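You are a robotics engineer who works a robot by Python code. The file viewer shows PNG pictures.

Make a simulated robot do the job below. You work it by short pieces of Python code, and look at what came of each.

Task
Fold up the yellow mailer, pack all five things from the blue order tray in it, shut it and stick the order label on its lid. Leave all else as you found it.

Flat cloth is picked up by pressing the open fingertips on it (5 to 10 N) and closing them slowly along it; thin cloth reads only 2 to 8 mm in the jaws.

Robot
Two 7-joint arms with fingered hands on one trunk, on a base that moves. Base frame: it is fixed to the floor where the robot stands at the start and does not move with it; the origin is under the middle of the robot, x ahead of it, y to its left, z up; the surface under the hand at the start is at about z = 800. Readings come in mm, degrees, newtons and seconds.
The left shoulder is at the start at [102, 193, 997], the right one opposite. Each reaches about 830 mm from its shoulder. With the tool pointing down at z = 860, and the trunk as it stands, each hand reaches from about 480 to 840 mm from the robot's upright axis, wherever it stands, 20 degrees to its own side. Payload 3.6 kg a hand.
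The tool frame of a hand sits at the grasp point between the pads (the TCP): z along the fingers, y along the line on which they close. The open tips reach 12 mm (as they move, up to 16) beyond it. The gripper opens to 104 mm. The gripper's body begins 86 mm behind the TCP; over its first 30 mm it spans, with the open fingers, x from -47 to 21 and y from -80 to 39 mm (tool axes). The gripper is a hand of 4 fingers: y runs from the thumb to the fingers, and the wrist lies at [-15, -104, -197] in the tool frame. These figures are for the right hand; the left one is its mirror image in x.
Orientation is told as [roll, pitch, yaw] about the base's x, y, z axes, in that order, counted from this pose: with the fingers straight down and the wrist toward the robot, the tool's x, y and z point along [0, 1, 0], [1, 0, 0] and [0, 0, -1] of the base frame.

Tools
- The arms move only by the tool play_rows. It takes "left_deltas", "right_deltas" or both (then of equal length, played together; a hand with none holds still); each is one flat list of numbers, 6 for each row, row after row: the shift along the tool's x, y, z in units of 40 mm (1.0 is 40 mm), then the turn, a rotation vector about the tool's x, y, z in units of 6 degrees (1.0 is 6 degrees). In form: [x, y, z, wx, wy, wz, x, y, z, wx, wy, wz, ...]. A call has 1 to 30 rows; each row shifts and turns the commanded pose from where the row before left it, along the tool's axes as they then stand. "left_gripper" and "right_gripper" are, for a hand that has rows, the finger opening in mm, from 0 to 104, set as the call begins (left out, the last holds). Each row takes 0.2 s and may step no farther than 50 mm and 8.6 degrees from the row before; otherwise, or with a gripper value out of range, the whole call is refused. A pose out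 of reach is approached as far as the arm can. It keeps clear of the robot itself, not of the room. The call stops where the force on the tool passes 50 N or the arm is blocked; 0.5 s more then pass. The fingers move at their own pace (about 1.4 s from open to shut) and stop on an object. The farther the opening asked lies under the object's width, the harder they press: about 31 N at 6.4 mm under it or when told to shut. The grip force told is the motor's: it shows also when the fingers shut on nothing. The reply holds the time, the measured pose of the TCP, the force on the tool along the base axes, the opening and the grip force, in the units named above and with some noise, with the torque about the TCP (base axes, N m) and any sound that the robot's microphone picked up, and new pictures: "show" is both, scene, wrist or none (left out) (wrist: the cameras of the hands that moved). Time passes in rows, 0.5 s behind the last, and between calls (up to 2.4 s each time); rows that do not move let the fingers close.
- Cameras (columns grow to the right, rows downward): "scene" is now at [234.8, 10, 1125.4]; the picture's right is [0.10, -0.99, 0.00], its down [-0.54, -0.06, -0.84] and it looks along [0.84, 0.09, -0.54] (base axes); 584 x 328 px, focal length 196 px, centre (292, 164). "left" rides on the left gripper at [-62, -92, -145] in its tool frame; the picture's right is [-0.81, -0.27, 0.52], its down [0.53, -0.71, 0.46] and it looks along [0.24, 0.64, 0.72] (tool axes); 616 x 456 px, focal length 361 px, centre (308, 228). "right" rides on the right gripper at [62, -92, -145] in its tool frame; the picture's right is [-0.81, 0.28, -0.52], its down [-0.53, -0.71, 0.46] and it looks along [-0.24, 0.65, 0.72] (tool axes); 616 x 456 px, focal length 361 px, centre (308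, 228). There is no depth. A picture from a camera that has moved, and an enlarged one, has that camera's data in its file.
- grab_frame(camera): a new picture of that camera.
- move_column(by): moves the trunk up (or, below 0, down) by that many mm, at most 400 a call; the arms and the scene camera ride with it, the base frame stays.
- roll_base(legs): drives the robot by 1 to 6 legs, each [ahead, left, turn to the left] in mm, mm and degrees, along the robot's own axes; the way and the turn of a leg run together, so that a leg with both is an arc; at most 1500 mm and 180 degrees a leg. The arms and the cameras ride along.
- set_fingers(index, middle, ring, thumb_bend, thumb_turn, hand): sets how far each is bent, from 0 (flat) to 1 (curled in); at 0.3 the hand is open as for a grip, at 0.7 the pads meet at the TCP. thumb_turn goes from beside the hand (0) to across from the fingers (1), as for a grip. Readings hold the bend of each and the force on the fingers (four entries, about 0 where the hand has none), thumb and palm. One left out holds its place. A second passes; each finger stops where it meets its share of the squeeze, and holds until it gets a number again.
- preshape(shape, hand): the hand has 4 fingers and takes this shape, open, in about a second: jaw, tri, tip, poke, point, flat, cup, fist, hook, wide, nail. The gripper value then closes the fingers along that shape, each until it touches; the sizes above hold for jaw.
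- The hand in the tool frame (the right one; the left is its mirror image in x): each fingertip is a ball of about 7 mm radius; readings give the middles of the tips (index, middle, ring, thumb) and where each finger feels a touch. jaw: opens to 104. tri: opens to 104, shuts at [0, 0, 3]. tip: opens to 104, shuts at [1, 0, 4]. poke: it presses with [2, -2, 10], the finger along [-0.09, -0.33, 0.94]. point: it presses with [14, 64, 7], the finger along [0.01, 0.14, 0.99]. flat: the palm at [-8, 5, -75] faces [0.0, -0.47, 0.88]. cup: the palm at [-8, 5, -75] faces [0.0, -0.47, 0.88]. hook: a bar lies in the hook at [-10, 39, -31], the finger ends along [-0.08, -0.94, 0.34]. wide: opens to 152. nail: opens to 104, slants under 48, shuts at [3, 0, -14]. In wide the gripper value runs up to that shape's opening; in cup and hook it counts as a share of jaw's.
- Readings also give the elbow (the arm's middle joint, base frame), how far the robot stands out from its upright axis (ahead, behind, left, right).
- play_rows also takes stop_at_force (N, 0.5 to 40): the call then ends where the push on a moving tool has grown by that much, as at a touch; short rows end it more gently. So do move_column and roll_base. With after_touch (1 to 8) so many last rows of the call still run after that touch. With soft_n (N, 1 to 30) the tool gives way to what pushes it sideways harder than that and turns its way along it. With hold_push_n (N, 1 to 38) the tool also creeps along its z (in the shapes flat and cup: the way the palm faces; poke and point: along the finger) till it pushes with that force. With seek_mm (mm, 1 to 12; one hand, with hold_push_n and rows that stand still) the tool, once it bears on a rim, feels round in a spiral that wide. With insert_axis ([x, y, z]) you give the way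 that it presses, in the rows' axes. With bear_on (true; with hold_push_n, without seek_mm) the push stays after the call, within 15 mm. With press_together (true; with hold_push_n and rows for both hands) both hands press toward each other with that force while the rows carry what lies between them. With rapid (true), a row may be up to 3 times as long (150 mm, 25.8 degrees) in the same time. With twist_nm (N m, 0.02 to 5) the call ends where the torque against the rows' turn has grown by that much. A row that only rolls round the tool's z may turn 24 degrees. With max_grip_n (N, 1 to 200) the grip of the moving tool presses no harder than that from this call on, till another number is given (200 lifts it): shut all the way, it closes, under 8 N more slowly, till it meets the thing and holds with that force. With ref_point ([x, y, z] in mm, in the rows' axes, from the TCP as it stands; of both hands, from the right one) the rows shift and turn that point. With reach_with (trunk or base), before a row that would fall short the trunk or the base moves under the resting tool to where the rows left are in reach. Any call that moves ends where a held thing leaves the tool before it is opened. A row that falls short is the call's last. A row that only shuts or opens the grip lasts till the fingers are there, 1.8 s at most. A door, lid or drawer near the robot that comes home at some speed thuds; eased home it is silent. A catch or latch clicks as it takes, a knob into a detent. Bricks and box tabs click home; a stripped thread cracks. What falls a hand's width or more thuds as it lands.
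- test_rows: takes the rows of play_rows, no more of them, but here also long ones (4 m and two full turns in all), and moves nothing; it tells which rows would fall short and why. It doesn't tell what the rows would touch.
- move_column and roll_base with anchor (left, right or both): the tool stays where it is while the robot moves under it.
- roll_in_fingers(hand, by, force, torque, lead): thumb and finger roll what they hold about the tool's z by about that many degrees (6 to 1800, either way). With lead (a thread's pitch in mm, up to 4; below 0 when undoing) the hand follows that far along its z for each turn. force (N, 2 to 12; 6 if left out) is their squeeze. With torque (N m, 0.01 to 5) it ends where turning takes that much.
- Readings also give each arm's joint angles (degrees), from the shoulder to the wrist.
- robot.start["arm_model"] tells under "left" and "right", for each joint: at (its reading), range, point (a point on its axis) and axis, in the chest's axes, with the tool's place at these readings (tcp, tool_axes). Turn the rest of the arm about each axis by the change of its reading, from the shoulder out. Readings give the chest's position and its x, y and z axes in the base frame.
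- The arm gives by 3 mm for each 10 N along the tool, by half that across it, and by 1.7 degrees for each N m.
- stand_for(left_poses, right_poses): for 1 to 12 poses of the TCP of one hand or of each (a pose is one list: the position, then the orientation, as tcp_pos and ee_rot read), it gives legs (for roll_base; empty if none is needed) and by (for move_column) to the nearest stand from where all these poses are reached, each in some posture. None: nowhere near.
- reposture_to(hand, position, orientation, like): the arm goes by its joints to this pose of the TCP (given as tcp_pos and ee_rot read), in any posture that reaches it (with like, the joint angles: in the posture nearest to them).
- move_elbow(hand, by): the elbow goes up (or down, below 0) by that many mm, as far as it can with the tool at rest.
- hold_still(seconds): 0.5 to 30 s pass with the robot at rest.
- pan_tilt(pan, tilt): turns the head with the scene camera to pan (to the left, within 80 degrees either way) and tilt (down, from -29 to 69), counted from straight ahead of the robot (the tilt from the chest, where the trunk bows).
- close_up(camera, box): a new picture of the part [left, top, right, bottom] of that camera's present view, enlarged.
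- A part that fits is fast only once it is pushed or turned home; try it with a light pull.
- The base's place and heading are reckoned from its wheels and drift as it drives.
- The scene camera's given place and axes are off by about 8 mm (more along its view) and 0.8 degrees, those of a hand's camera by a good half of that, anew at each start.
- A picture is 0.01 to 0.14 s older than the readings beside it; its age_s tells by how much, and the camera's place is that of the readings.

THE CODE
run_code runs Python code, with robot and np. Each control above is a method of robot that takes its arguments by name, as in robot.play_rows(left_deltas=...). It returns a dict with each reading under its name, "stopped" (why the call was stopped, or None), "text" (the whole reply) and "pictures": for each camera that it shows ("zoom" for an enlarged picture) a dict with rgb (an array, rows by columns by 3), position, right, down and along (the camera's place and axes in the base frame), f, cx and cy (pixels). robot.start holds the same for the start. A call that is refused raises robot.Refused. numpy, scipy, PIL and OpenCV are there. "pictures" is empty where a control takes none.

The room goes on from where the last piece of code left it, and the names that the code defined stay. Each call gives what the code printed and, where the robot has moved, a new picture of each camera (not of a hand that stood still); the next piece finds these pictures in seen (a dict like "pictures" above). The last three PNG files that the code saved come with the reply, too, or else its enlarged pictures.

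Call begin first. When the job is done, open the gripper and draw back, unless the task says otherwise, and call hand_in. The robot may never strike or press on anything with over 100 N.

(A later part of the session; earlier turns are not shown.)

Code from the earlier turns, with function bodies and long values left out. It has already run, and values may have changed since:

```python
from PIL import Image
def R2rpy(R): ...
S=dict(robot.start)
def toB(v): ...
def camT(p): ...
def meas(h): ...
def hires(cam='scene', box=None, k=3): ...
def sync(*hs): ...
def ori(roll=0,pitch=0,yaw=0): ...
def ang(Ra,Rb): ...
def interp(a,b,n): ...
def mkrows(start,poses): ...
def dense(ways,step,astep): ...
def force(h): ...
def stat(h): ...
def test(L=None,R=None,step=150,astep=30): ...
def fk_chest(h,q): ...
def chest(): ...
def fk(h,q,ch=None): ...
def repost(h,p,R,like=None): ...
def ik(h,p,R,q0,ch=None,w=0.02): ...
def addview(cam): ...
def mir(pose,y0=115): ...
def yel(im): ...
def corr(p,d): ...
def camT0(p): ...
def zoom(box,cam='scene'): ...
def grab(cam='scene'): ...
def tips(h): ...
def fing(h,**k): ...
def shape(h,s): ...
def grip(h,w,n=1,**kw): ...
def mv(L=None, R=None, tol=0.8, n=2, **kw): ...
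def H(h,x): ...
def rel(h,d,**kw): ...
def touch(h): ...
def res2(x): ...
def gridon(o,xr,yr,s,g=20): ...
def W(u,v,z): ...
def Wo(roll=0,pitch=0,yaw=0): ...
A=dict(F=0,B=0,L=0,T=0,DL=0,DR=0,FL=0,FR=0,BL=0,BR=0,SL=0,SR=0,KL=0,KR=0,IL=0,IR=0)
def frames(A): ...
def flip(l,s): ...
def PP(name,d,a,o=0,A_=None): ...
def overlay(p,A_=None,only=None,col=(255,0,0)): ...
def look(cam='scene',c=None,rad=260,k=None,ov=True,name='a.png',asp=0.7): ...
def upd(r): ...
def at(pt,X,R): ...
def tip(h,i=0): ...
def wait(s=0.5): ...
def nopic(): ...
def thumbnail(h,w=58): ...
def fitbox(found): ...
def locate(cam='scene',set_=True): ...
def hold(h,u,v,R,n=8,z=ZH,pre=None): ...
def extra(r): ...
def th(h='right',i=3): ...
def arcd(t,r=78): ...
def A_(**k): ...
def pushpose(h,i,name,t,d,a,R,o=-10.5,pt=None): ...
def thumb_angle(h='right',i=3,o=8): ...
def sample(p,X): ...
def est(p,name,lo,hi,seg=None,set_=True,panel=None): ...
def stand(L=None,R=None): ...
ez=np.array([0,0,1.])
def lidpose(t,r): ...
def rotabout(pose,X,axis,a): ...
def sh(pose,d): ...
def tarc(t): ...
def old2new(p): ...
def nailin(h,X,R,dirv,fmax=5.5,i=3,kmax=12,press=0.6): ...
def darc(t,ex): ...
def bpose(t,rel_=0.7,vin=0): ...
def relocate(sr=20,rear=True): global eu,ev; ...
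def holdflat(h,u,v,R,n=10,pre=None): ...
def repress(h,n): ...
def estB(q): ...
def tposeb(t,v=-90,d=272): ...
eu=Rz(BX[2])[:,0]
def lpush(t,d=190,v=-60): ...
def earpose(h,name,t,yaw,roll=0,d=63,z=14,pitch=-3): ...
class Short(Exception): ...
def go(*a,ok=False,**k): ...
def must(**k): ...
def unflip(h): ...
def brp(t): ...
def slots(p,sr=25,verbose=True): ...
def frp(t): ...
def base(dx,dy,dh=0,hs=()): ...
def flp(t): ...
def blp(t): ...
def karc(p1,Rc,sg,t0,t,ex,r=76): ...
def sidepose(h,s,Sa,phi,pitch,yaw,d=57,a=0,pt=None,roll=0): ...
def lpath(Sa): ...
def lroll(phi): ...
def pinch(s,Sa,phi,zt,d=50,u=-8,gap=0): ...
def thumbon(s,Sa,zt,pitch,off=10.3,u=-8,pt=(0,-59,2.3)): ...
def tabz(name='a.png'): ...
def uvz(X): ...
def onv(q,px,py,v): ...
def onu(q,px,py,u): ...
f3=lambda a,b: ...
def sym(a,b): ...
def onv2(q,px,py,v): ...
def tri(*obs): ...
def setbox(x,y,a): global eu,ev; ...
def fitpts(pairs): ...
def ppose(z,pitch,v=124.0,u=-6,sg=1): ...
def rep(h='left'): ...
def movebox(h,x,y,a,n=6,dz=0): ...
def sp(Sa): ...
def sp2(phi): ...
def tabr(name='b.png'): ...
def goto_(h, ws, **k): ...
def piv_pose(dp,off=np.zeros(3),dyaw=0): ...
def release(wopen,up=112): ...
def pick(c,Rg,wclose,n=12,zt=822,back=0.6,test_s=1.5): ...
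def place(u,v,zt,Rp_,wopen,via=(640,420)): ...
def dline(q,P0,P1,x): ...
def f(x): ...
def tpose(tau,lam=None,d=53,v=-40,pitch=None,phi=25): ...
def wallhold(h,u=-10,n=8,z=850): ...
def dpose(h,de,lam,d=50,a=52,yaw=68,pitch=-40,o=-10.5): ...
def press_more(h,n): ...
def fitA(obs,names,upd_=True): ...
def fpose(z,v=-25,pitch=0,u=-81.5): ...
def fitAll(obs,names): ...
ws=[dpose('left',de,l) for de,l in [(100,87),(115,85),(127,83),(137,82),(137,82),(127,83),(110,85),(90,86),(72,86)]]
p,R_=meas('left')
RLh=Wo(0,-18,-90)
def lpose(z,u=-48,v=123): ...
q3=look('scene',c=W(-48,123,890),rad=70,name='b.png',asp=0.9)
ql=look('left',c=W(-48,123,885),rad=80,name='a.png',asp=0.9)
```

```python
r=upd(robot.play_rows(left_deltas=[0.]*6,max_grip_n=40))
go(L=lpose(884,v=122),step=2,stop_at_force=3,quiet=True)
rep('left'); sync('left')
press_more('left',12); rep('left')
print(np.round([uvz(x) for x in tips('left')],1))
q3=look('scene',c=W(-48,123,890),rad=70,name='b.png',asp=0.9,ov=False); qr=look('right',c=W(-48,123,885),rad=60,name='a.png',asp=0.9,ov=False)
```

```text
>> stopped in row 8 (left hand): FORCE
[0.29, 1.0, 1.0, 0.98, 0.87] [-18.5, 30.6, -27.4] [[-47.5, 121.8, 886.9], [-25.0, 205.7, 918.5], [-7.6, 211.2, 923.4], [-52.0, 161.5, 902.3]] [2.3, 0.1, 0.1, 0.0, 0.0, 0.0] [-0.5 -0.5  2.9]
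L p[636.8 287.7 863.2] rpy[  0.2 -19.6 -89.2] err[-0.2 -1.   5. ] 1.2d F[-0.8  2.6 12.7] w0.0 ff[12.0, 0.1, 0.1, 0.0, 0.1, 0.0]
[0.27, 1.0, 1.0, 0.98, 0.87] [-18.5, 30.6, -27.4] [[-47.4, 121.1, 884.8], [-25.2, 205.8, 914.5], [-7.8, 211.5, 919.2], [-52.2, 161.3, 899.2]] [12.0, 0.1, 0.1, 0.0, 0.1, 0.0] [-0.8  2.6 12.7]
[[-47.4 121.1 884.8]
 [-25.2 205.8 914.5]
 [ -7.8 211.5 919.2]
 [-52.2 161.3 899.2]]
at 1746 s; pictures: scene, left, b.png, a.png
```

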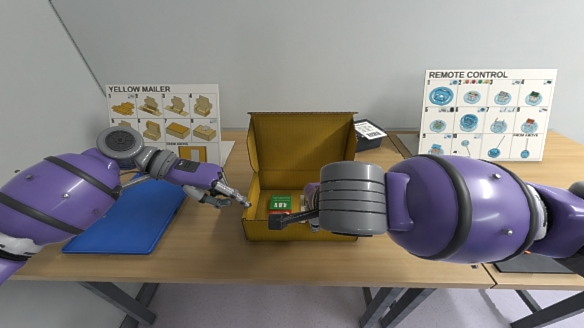

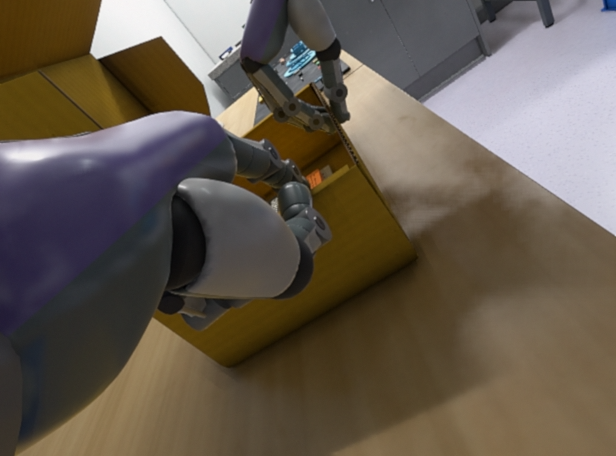

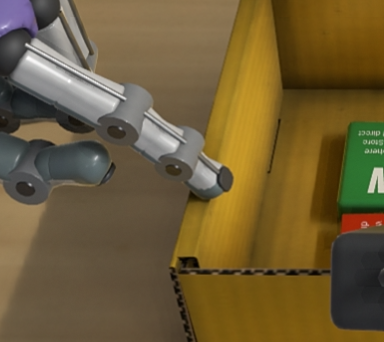

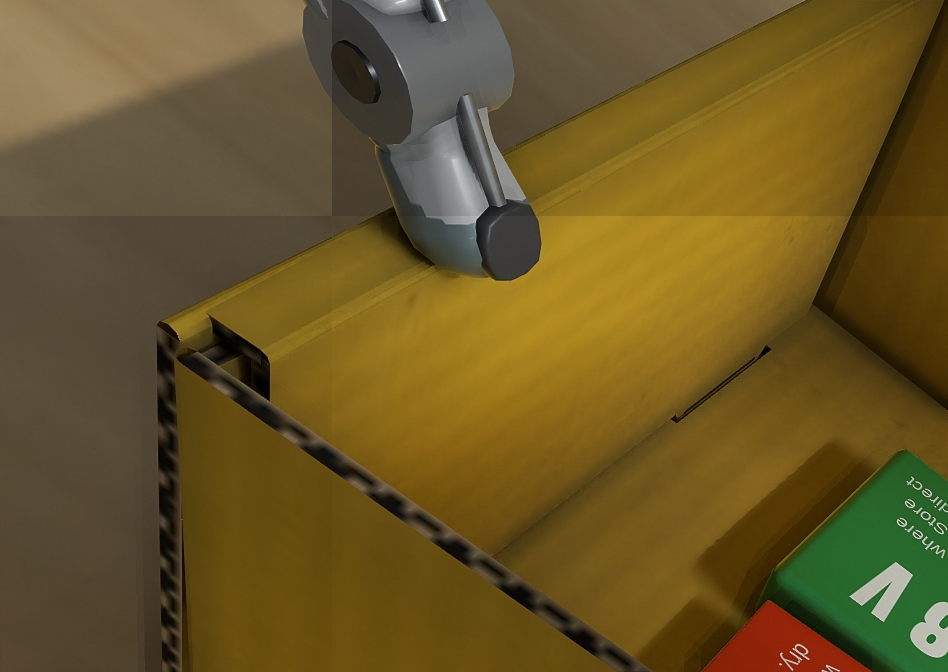

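```python
p,R_=meas('right'); go(R=(p+ez*0.5,R_),quiet=True,ok=True); grip('right',40,5)
p,R_=meas('right'); goto_('right',[(p+ez*60,R_),(p+np.array([-10,-20,130.]),R_)],step=25)
shape('right','point')
def cpose(lam,tau,pitch,d=22,v=10,yaw=25,o=-10.5):
    return at(tip('right'),PP('T',d,v,o,A_(T=tau,L=lam-A['B'])),Wo(0,pitch,yaw))
pre1=cpose(88,68,5,o=-40)
way1=[(np.array([590,40,1120.]),Wo(0,0,20)),pre1]
arc1=[cpose(l,t,pt) for l,t,pt in [(88,68,5),(95,73,2),(105,77,-2),(118,79,-8),(130,80,-14),(140,80,-18),(148,80,-20)]]
sync('right'); q0=S['right_joint angles']
for w in way1+arc1:
    q0,e=ik('right',w[0],w[1],q0)
    print(np.round(uvz(w[0]+w[1]@tip('right'))),'thumb',np.round(uvz(w[0]+w[1]@tip('right',3))),'wrist',np.round(w[0]+w[1]@np.array([-15,-104,-197.])),np.round(q0),round(e,1))
print(test(R=way1+arc1)); print(stat('left'))
```

```text
[ -30.  -31. 1120.] thumb [ -59.  -37. 1147.] wrist [ 498.  -11. 1317.] [ 131.   38.  -57.  116.   82. -101.   54.] 0.0
[  81.   10. 1085.] thumb [  54.    3. 1114.] wrist [ 632.   27. 1296.] [129.  24. -64.  86.  76. -92.  33.] 0.0
[  69.   10. 1058.] thumb [  42.    3. 1087.] wrist [ 620.   27. 1269.] [126.  27. -65.  92.  75. -91.  36.] 0.0
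[  46.   10. 1054.] thumb [  18.    2. 1082.] wrist [ 588.   22. 1257.] [124.  31. -64. 102.  73. -90.  41.] 0.0
[  16.   10. 1044.] thumb [ -14.    1. 1070.] wrist [ 545.   16. 1235.] [121.  35. -64. 114.  70. -89.  48.] 0.0
[ -20.   10. 1024.] thumb [ -52.    0. 1047.] wrist [ 493.    7. 1196.] [116.  40. -64. 129.  62. -86.  57.] 0.0
[ -47.   10. 1000.] thumb [ -81.   -1. 1019.] wrist [ 450.   -1. 1151.] [110.  44. -66. 140.  49. -85.  64.] 0.0
[-66.  10. 977.] thumb [-101.   -1.  993.] wrist [ 422.   -6. 1112.] [111.  46. -74. 142.  45. -80.  67.] 16.9
[-78.  10. 955.] thumb [-114.   -1.  970.] wrist [ 406.   -8. 1083.] [115.  47. -84. 142.  40. -74.  72.] 28.9
right hand would fall short: row 8, 9 (row 8: joint 4 at its end (1 is at the shoulder); short by 16.0 mm and 2.0 degrees; the last pose is in reach with the trunk moved by 100.0 mm; with reach_with the robot looks for a place from which the rows are in reach)
right fingertips at the last pose, as now bent (base frame): [[605.0, -11.0, 956.0], [527.0, -55.0, 985.0], [527.0, -70.0, 986.0], [567.0, -16.0, 971.0]]
L p[637.6 286.4 864.8] rpy[  0.2 -19.7 -89.2] err[ 0.6 -2.2  6.6] 1.3d F[-0.7  0.3 11.7] w0.0 ff[13.1, 0.0, 0.1, 0.1, 0.0, 0.1]
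at 1752 s; pictures: scene, right
```

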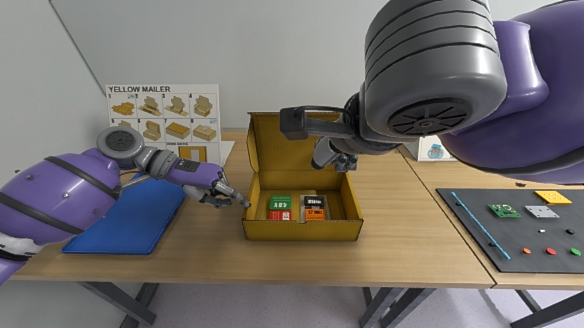

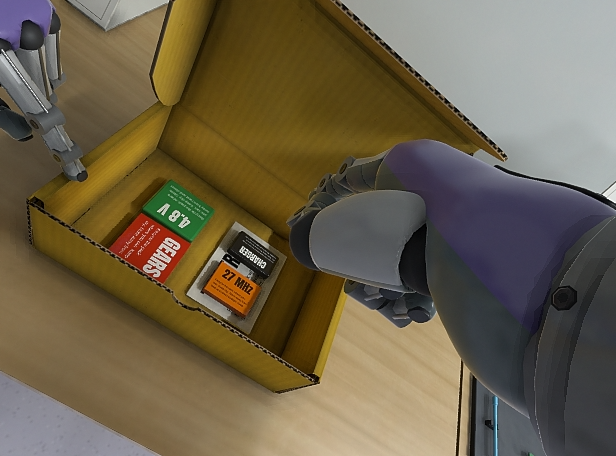

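```python
arc1=[cpose(l,t,pt,yaw=y,v=-10) for l,t,pt,y in [(88,68,5,45),(95,73,2,48),(105,77,0,52),(118,79,-4,58),(130,80,-8,64),(140,80,-10,70),(148,80,-10,72)]]
pre1=cpose(88,68,5,o=-40,yaw=45,v=-10)
way1=[(np.array([600,10,1110.]),Wo(0,0,35)),pre1]
sync('right'); q0=S['right_joint angles']
for w in way1+arc1:
    q0,e=ik('right',w[0],w[1],q0)
    print(np.round(uvz(w[0]+w[1]@tip('right'))),'thumb',np.round(uvz(w[0]+w[1]@tip('right',3))),'wrist',np.round(w[0]+w[1]@np.array([-15,-104,-197.])),np.round(q0),round(e,1))
print(test(R=way1+arc1)); print(np.round(uvz(tips('right')[0])))
```

```text
[ -31.  -48. 1110.] thumb [ -58.  -62. 1137.] wrist [ 525.  -63. 1307.] [125.  44. -52. 114.  87. -94.  32.] 0.0
[  81.  -10. 1085.] thumb [  58.  -26. 1114.] wrist [ 671.  -29. 1296.] [126.  26. -59.  77.  84. -91.   3.] 0.0
[  69.  -10. 1058.] thumb [  46.  -26. 1087.] wrist [ 659.  -29. 1269.] [123.  29. -59.  84.  83. -89.   6.] 0.0
[  46.  -10. 1054.] thumb [  23.  -28. 1082.] wrist [ 636.  -42. 1257.] [119.  34. -57.  93.  84. -86.   7.] 0.0
[  16.  -10. 1044.] thumb [  -6.  -31. 1071.] wrist [ 611.  -53. 1241.] [116.  38. -56. 101.  86. -84.   6.] 0.0
[ -20.  -10. 1024.] thumb [ -40.  -34. 1049.] wrist [ 586.  -73. 1209.] [109.  44. -53. 110.  88. -78.   2.] 0.0
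[ -47.  -10. 1000.] thumb [ -66.  -38. 1023.] wrist [ 571.  -91. 1172.] [102.  49. -51. 115.  91. -71.  -5.] 0.0
[-66. -10. 977.] thumb [-82. -40. 998.] wrist [ 570. -101. 1142.] [ 96.  51. -50. 116.  94. -68. -14.] 0.0
[-78. -10. 955.] thumb [-93. -41. 977.] wrist [ 565. -103. 1120.] [ 93.  53. -51. 118.  94. -66. -17.] 0.0
every row is in reach
right fingertips at the last pose, as now bent (base frame): [[601.0, -31.0, 956.0], [583.0, -113.0, 999.0], [594.0, -123.0, 1001.0], [580.0, -59.0, 978.0]]
[-31. -26. 993.]
at 1752 s; pictures: scene
```

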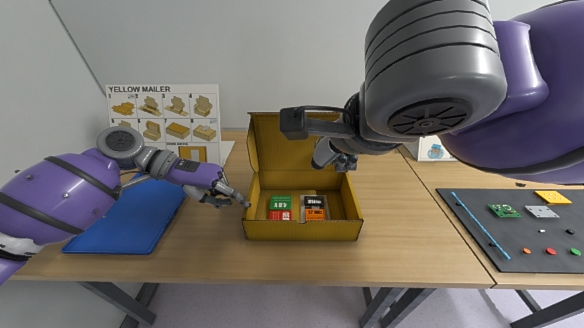

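```python
mv(R=way1,n=1,step=25)
for w in arc1[:4]:
    r=go(R=w,keep=True,ok=True,step=10)
A['L']=118-A['B']; A['T']=79
print(stat('left'))
q3=look('scene',c=W(20,0,930),rad=240,name='b.png',asp=0.8); qr=look('right',c=W(0,0,950),rad=200,name='a.png',asp=0.9)
```

```text
R p[ 720.1   43.5 1090.8] rpy[ 0.  5. 46.] err[-0.4 -0.3  0.3] 0.0d F[ 0.2 -0.7  0.7] w96.2 ff[0.0, 0.1, 0.1, 0.1, 0.1, 0.1]
R p[ 706.3   42.7 1064.9] rpy[-0.1  4.9 45.9] err[-2.1 -0.9  1.4] 0.2d F[ 0.3  0.3 -0.9] w96.2 ff[0.0, 0.0, 0.1, 0.0, 0.1, 0.1]
R p[ 686.6   40.3 1057.2] rpy[ 0.3  1.8 49. ] err[-1.7 -1.   1.2] 0.4d F[-0.3 -0.3  1.4] w0.0 ff[1.6, 0.1, 0.0, 0.0, 0.0, 0.0]
R p[ 659.9   40.2 1043.8] rpy[ 0.1 -0.4 52.8] err[-2.1  1.5 -0.1] 0.5d F[-0.1 -1.1  2.1] w0.0 ff[1.7, 0.0, 0.1, 0.1, 0.1, 0.0]
R p[ 632.2   36.6 1019.7] rpy[ 0.2 -4.3 58.8] err[-0.9  1.  -0.4] 0.4d F[ 0.9 -0.5  2.5] w95.9 ff[2.5, 0.0, 0.0, 0.0, 0.0, 0.0]
L p[637.5 286.5 864.9] rpy[  0.2 -19.7 -89.2] err[ 0.5 -2.2  6.7] 1.3d F[ 0.2  0.9 13. ] w0.0 ff[13.0, 0.0, 0.0, 0.1, 0.1, 0.0]
at 1759 s; pictures: scene, right, b.png, a.png
```

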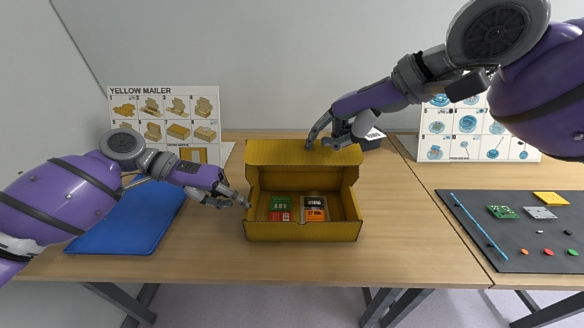

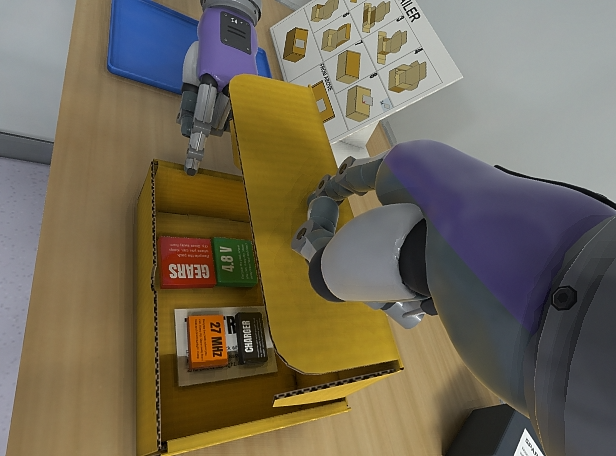

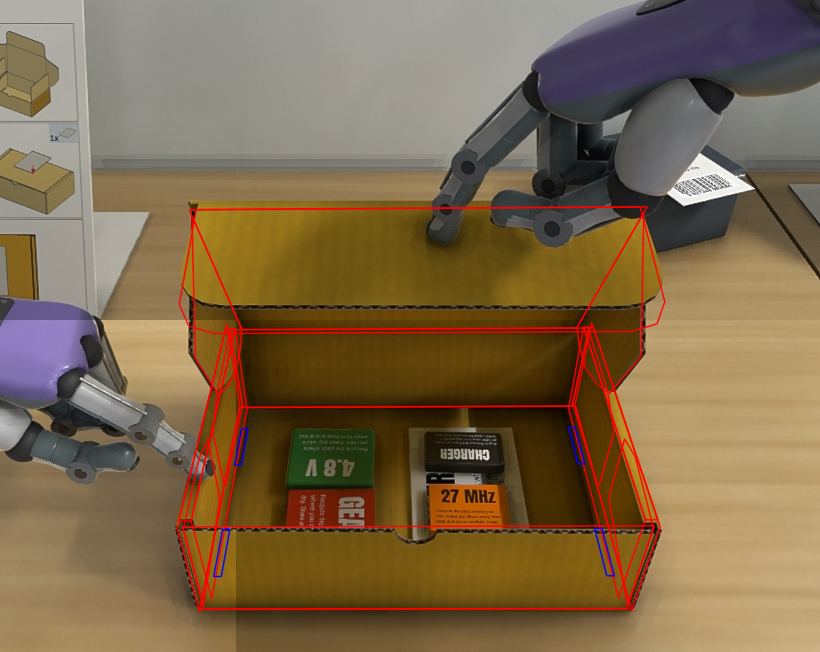

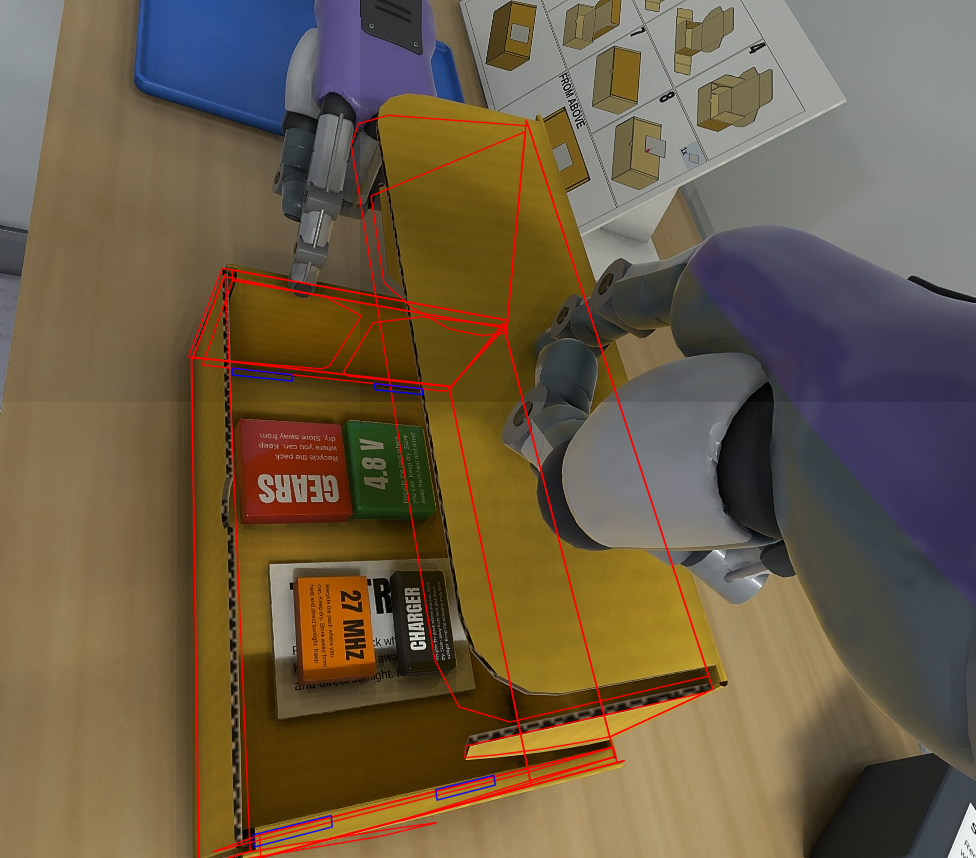

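```python
arc2=[cpose(l,t,pt,yaw=y,v=-10) for l,t,pt,y in [(130,75,-8,64),(140,76,-10,70),(149,76,-10,72)]]
for w in arc2:
    r=go(R=w,keep=True,ok=True,step=10)
A['L']=148-A['B']; A['T']=73
print(stat('left'))
q3=look('scene',c=W(0,0,900),rad=220,name='b.png',asp=0.8); qr=look('right',c=W(-30,0,920),rad=200,name='a.png',asp=0.9); ql=look('left',c=W(-50,80,910),rad=130,name='c.png',asp=0.9)
```

```text
R p[613.7  36.5 994.5] rpy[ 0.2 -8.3 64.8] err[0.1 1.9 0.3] 0.4d F[-0.3 -0.5  2.1] w95.9 ff[1.9, 0.1, 0.0, 0.0, 0.0, 0.0]
R p[600.1  36.7 969.4] rpy[ -0.1 -10.4  70.7] err[-1.1  3.2  1.6] 0.5d F[-1.6 -0.8  1.6] w0.1 ff[1.8, 0.0, 0.0, 0.0, 0.0, 0.1]
R p[588.6  35.  945.5] rpy[  0.1 -10.4  72.7] err[-1.2  1.8  1.7] 0.5d F[-0.  -0.7  2.4] w0.1 ff[2.6, 0.0, 0.1, 0.0, 0.0, 0.0]
L p[636.8 286.5 864.1] rpy[  0.2 -19.6 -89.2] err[-0.1 -2.2  5.9] 1.2d F[ 0.1 -0.3 13. ] w96.0 ff[14.7, 0.0, 0.0, 0.0, 0.0, 0.0]
at 1763 s; pictures: scene, right, left, b.png, a.png, c.png
```

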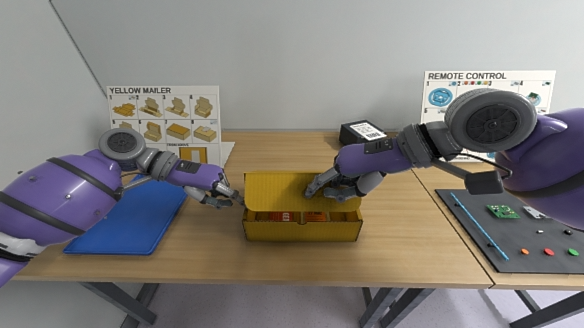

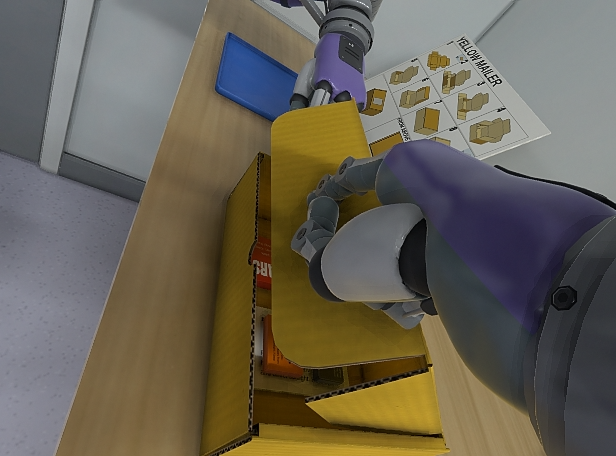

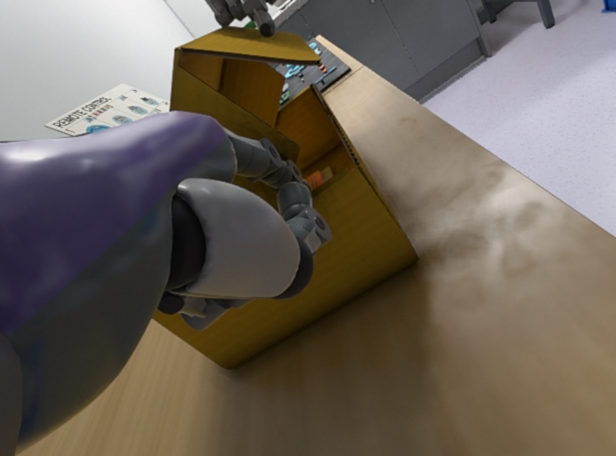

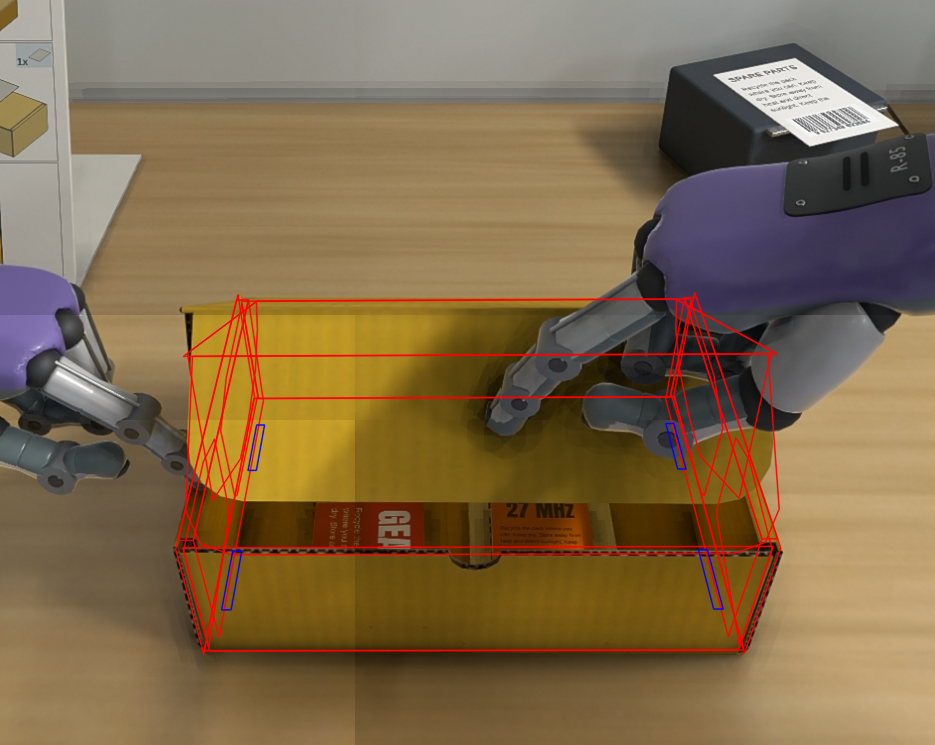

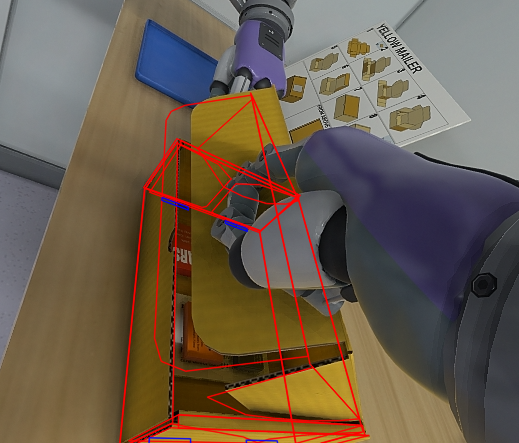

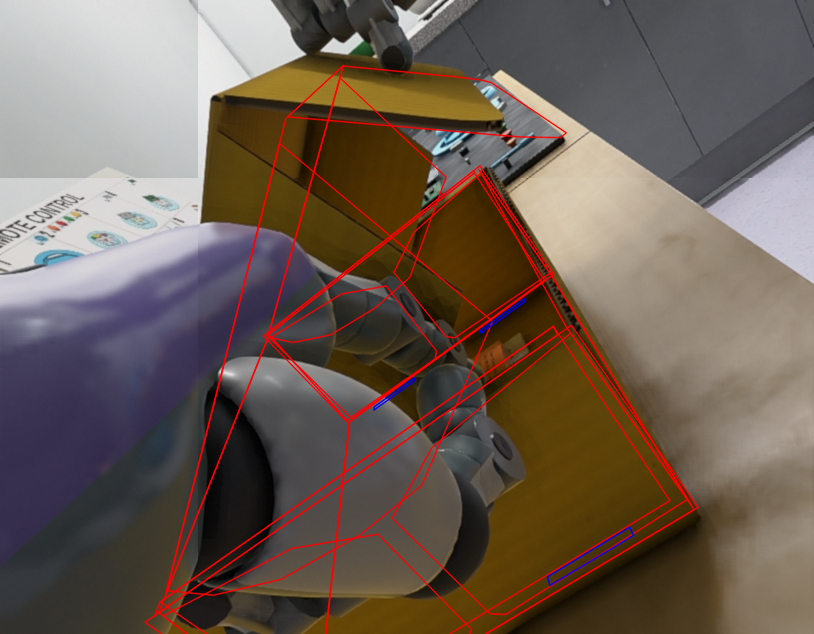

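```python
fitA([(q3,181,310,'L',(159,116)),(q3,450,502,'T',(74,-90),(74,90)),(ql,213,97,'L',(159,116)),(ql,503,123,'T',(72,100))],['L','T']); print(A['B']+A['L'])
sync('right')
ws=[cpose(l,t,pt,yaw=y,v=-10,d=42,o=o) for l,t,pt,y,o in [(135,75,-8,68,-10.5),(125,70,-6,64,-12),(116,68,-4,60,-20),(116,68,-4,60,-45)]]
r=go(R=ws,keep=True,ok=True,step=12)
A['L']=122-A['B']; A['T']=68
q3=look('scene',c=W(0,0,920),rad=220,name='b.png',asp=0.8); ql=look('left',c=W(-20,80,950),rad=170,name='c.png',asp=0.9)
```

```text
{'L': np.float64(50.1), 'T': np.float64(81.9)} res [-1.2  0.2  3.2 -2.4 -2.1  1.9  0.4]
142.10004105625976
R p[ 620.7   34.6 1060.1] rpy[-0.1 -3.6 61.1] err[ 0.1 -1.3 -0.8] 0.4d F[ 0.8 -0.3  0.3] w0.1 ff[0.1, 0.0, 0.0, 0.1, 0.0, 0.1]
at 1766 s; pictures: scene, right, b.png, c.png
```

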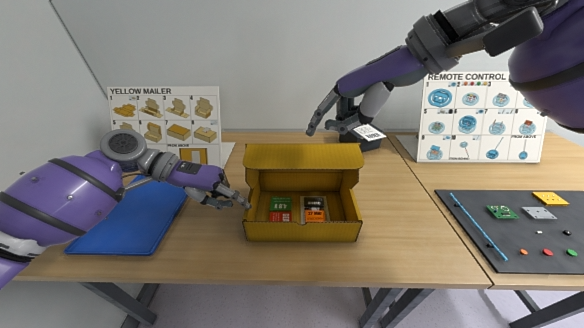

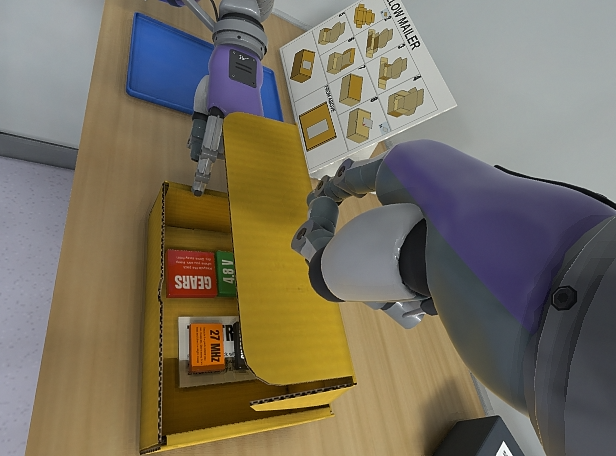

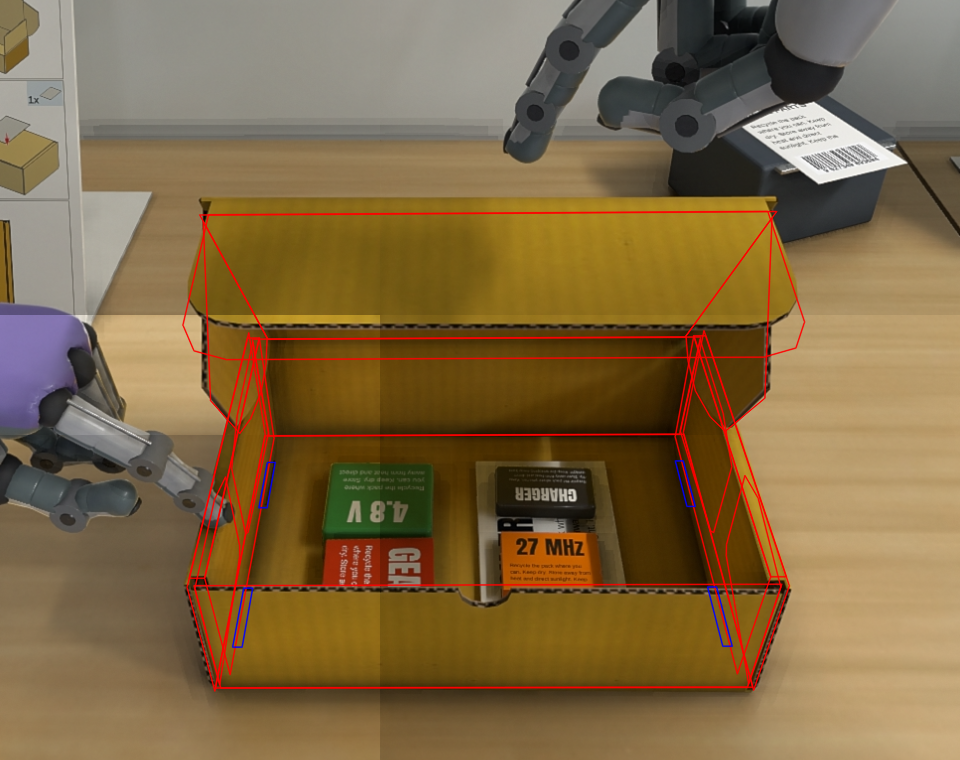

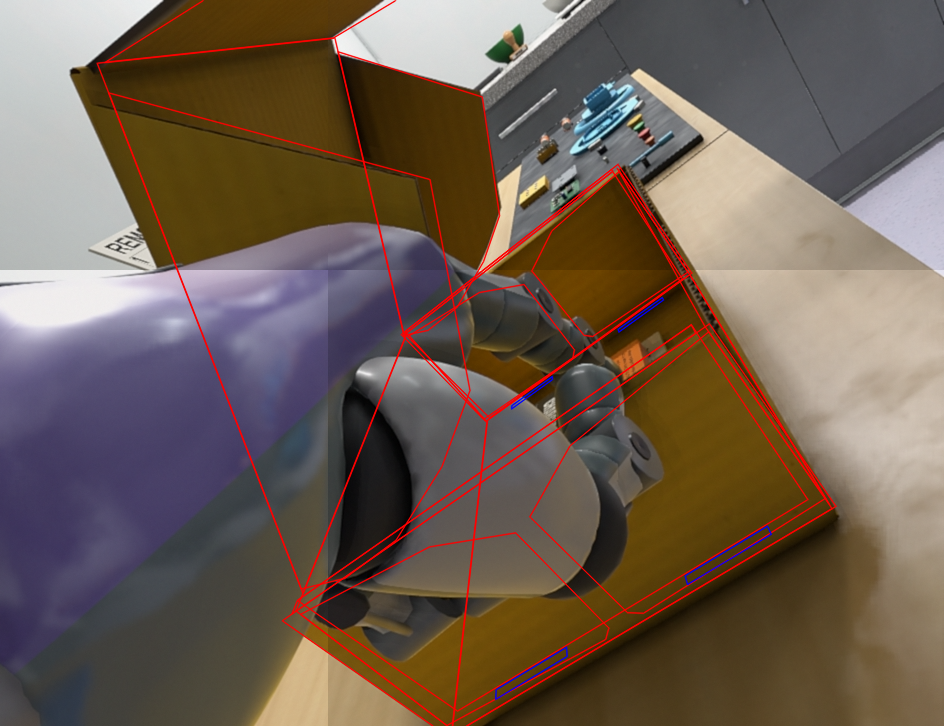

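```python
fitA([(q3,201,202,'L',(159,116)),(q3,776,202,'L',(159,-116)),(q3,480,326,'T',(74,-90),(74,90)),(ql,75,72,'L',(159,116))],['L','T']); print(A['B']+A['L'])
p,R_=meas('right'); mv(R=(p+np.array([0,10,40.]),R_),n=0)
shape('right','jaw'); grip('right',46,5,max_grip_n=40)
tt=[np.round(tip('right',i),1) for i in range(4)]; print(tt)
TT=tip('right',3).copy(); TF=(tip('right',0)+tip('right',1))/2
def kpose(lam,tau,d=38,v=65,B=None,off=0):
    A2=A_(T=tau,L=lam-(B or A['B']),B=(B or A['B']))
    Xt=PP('T',d,v,-10.5,A2); D=np.hypot(*(TF-TT)[1:])
    ss=np.linspace(90,158,400); ds=np.array([np.linalg.norm(PP('L',s,v,-10.5,A2)-Xt) for s in ss]); s=ss[np.argmin(abs(ds-D))]
    dv=PP('L',s,v,-10.5,A2)-Xt; pitch=-np.degrees(np.arctan2(dv[2],dv@eu))-np.degrees(np.arctan2((TF-TT)[2],(TF-TT)[1]))
    R_=Wo(0,pitch,0); p,R_=at(TT,Xt,R_); return (p-R_[:,2]*off,R_)
lam0=A['B']+A['L']; t0=A['T']
wayk=[kpose(lam0,t0,off=70),kpose(lam0,t0,off=25)]
arck=[kpose(l,t) for l,t in [(lam0,t0),(128,74),(135,86),(141,98),(146,106),(153,106),(159,105)]]
sync('right'); q0=S['right_joint angles']
for w in wayk+arck:
    q0,e=ik('right',w[0],w[1],q0)
    print('thumb',np.round(uvz(w[0]+w[1]@TT)),'fing',np.round(uvz(w[0]+w[1]@TF)),np.round(R2rpy(w[1])),'wrist',np.round(w[0]+w[1]@np.array([-15,-104,-197.])),np.round(q0),round(e,1))
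print(test(R=wayk+arck))
```

```text
{'L': np.float64(28.9), 'T': np.float64(61.2)} res [-2.2  1.5  1.7 -0.5 -0.  -1.1 -3.2]
120.8908380478147
R p[ 620.7   44.6 1099.6] rpy[ 0.  -3.6 61.1] err[-0.   0.  -0.5] 0.1d F[-0.1 -0.8 -0.4] w0.1 ff[0.0, 0.0, 0.0, 0.1, 0.0, 0.0]
[array([ 5.9, 30.2,  4.1]), array([-10.7,  30.4,   3.1]), array([-27.4,  31.5,   1. ]), array([  0. , -30.2,   3.4])]
thumb [ -18.   65. 1092.] fing [  39.   63. 1072.] [-0. 19.  1.] wrist [ 651.  157. 1306.] [ 136.    3.  -73.   64.   79. -103.   58.] 0.0
thumb [ -32.   65. 1050.] fing [  25.   63. 1030.] [-0. 19.  1.] wrist [ 636.  157. 1263.] [ 131.    6.  -74.   75.   77. -101.   64.] 0.0
thumb [ -41.   65. 1026.] fing [  16.   63. 1006.] [-0. 19.  1.] wrist [ 628.  157. 1240.] [ 128.    8.  -75.   79.   76. -100.   67.] 0.0
thumb [ -58.   65. 1001.] fing [  2.  63. 996.] [-0.  5.  1.] wrist [ 559.  155. 1207.] [126.  13. -78.  99.  64. -98.  80.] 0.0
thumb [-69.  65. 976.] fing [ -9.  63. 983.] [ 0. -7.  1.] wrist [ 506.  154. 1166.] [125.  15. -83. 112.  51. -99.  90.] 0.0
thumb [-73.  65. 953.] fing [-15.  63. 970.] [  0. -16.   1.] wrist [ 473.  154. 1125.] [ 123.   15.  -89.  119.   39. -101.   97.] 0.0
thumb [-74.  65. 936.] fing [-18.  63. 959.] [  0. -22.   1.] wrist [ 456.  154. 1095.] [ 122.   14.  -94.  122.   31. -103.  101.] 0.0
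thumb [-80.  65. 917.] fing [-27.  63. 946.] [  0. -29.   1.] wrist [ 432.  153. 1057.] [ 120.   12. -100.  125.   21. -106.  106.] 0.0
thumb [-84.  65. 901.] fing [-34.  63. 935.] [  0. -35.   1.] wrist [ 414.  153. 1023.] [ 119.   10. -106.  126.   12. -110.  110.] 0.0
every row is in reach
right fingertips at the last pose, as now bent (base frame): [[662.0, 40.0, 935.0], [658.0, 24.0, 935.0], [654.0, 8.0, 938.0], [612.0, 44.0, 901.0]]
at 1770 s; pictures: scene, right
```

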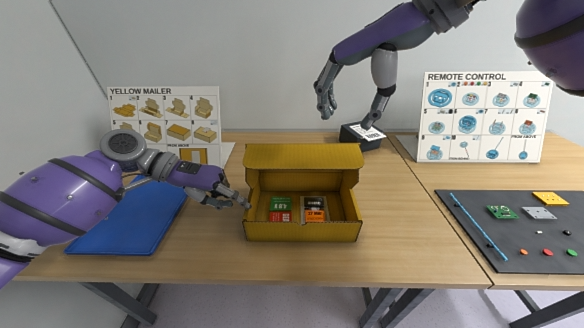

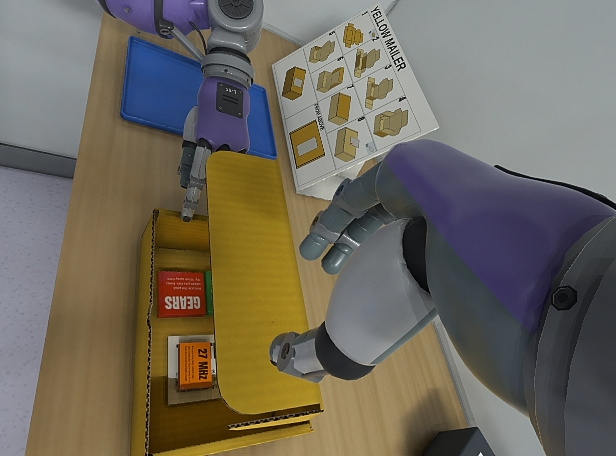

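```python
mv(R=wayk,n=1,step=25)
for w in arck[:5]:
    r=go(R=w,keep=True,ok=True,step=8)
A['L']=146-A['B']; A['T']=106
print(stat('left')); rep('right')
qr=look('right',c=W(-60,40,905),rad=130,name='a.png',asp=0.9); ql=look('left',c=W(-50,80,910),rad=120,name='c.png',asp=0.9)
```

```text
R p[ 669.3  174.4 1041.1] rpy[ 0.2 19.2  1.1] err[-0.2  2.  -1.9] 0.2d F[-0.1  0.9 -1.1] w46.1 ff[0.1, 0.1, 0.0, 0.0, 0.0, 0.0]
R p[ 659.   173.3 1019.2] rpy[ 0.2 19.1  1.1] err[-2.3  1.1 -0.2] 0.2d F[-0.4  0.2  1. ] w46.2 ff[0.2, 0.2, 0.0, 0.0, 0.0, 0.1]
R p[ 646.   174.2 1000.5] rpy[-0.1  4.9  0.9] err[ 1.   2.3 -1.5] 0.1d F[-0.7  0.3  0.3] w46.9 ff[0.0, 0.1, 0.0, 0.0, 0.9, 0.0]
R p[634.3 171.9 983.3] rpy[-0.  -7.1  1. ] err[1.1 0.2 0.3] 0.0d F[-0.6  1.3  1.1] w47.1 ff[0.0, 0.0, 0.1, 0.1, 1.9, 0.1]
R p[628.3 170.8 964.5] rpy[ -0.3 -16.4   1.1] err[ 0.7 -0.8 -0.6] 0.3d F[-2.3  0.3  2.5] w47.5 ff[0.1, 0.0, 0.0, 0.0, 3.3, 0.1]
R p[624.7 172.3 954.9] rpy[ -0.  -22.3   0.8] err[-0.2  0.7  4.1] 0.6d F[-0.8  0.   9.6] w45.9 ff[3.0, 3.1, 0.5, 0.0, 3.8, 0.1]
L p[635.9 285.2 864.4] rpy[  0.  -19.4 -88.9] err[-1.1 -3.4  6.2] 1.0d F[ 0.  -1.  13.2] w96.1 ff[29.4, 0.0, 0.0, 0.0, 0.0, 0.0]
[0.51, 0.51, 0.52, 0.56, 1.0] [-0.7, -30.0, 4.1] [[-16.8, 70.9, 962.6], [-16.8, 55.0, 963.1], [-18.2, 38.2, 965.9], [-73.9, 65.1, 939.7]] [3.0, 3.1, 0.5, 0.0, 3.8, 0.1] [-0.8  0.   9.6]
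at 1779 s; pictures: scene, right, a.png, c.png
```

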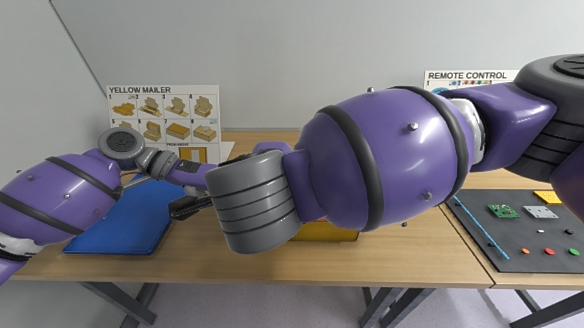

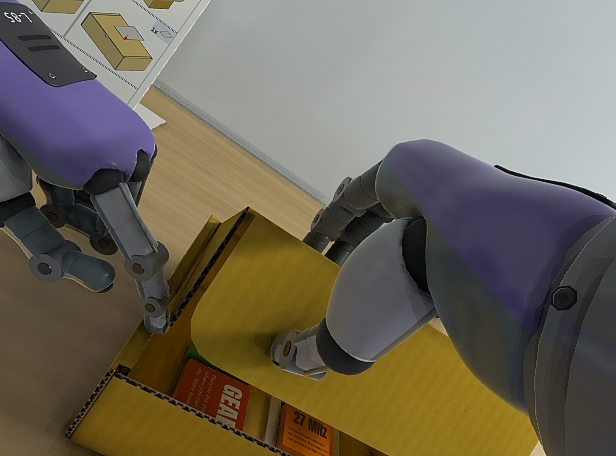

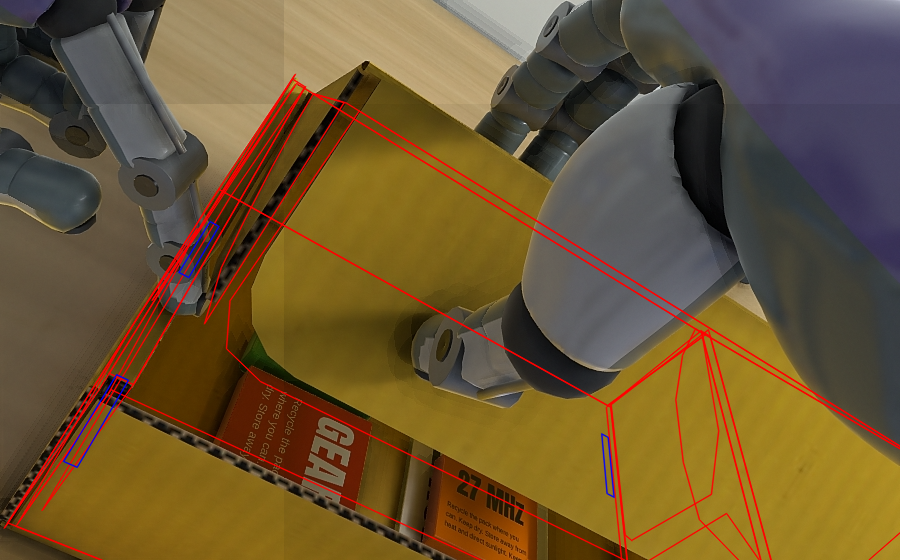

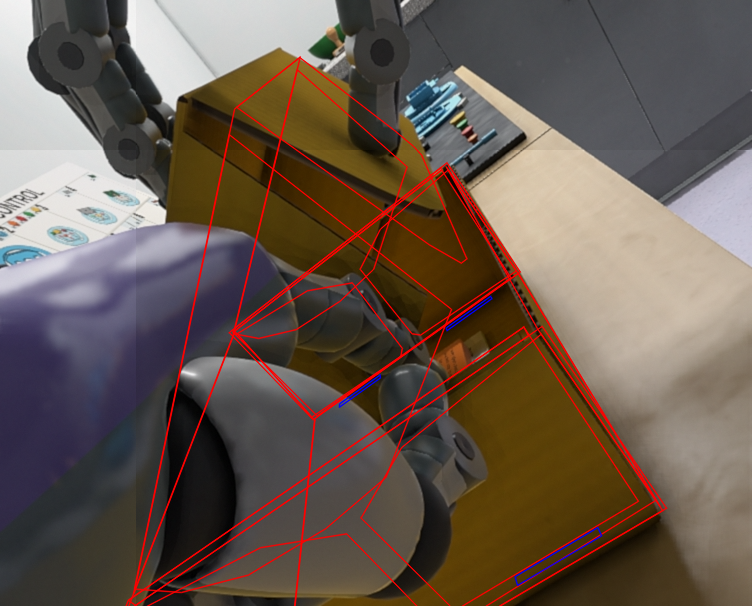

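```python
r=upd(robot.hold_still(seconds=0.5)); print(stat('left')); print(stat('right')); rep('left')
qr=hires('right',[90,180,310,400],4); Image.fromarray(qr['rgb']).save('a.png')
ql=hires('left',[150,20,400,220],4); Image.fromarray(np.clip((ql['rgb']/255.)**0.6*255,0,255).astype(np.uint8)).save('c.png')
```

```text
L p[635.9 285.3 864.4] rpy[  0.  -19.4 -88.9] err[-1.1 -3.3  6.2] 1.0d F[ 0.8 -0.5 13. ] w96.1 ff[31.5, 0.1, 0.1, 0.0, 0.0, 0.1]
R p[624.9 172.3 955.1] rpy[ -0.1 -22.6   0.8] err[0.  0.8 4.3] 0.9d F[ 0.9  0.3 11.8] w46.6 ff[4.4, 4.6, 0.2, 0.0, 2.7, 0.0]
[0.29, 1.0, 1.0, 0.98, 0.87] [-18.5, 30.6, -27.4] [[-48.7, 119.9, 885.8], [-26.1, 203.3, 915.8], [-8.7, 209.0, 920.5], [-53.0, 158.8, 900.4]] [31.5, 0.1, 0.1, 0.0, 0.0, 0.1] [ 0.8 -0.5 13. ]
at 1779 s; pictures: scene, a.png, c.png
```

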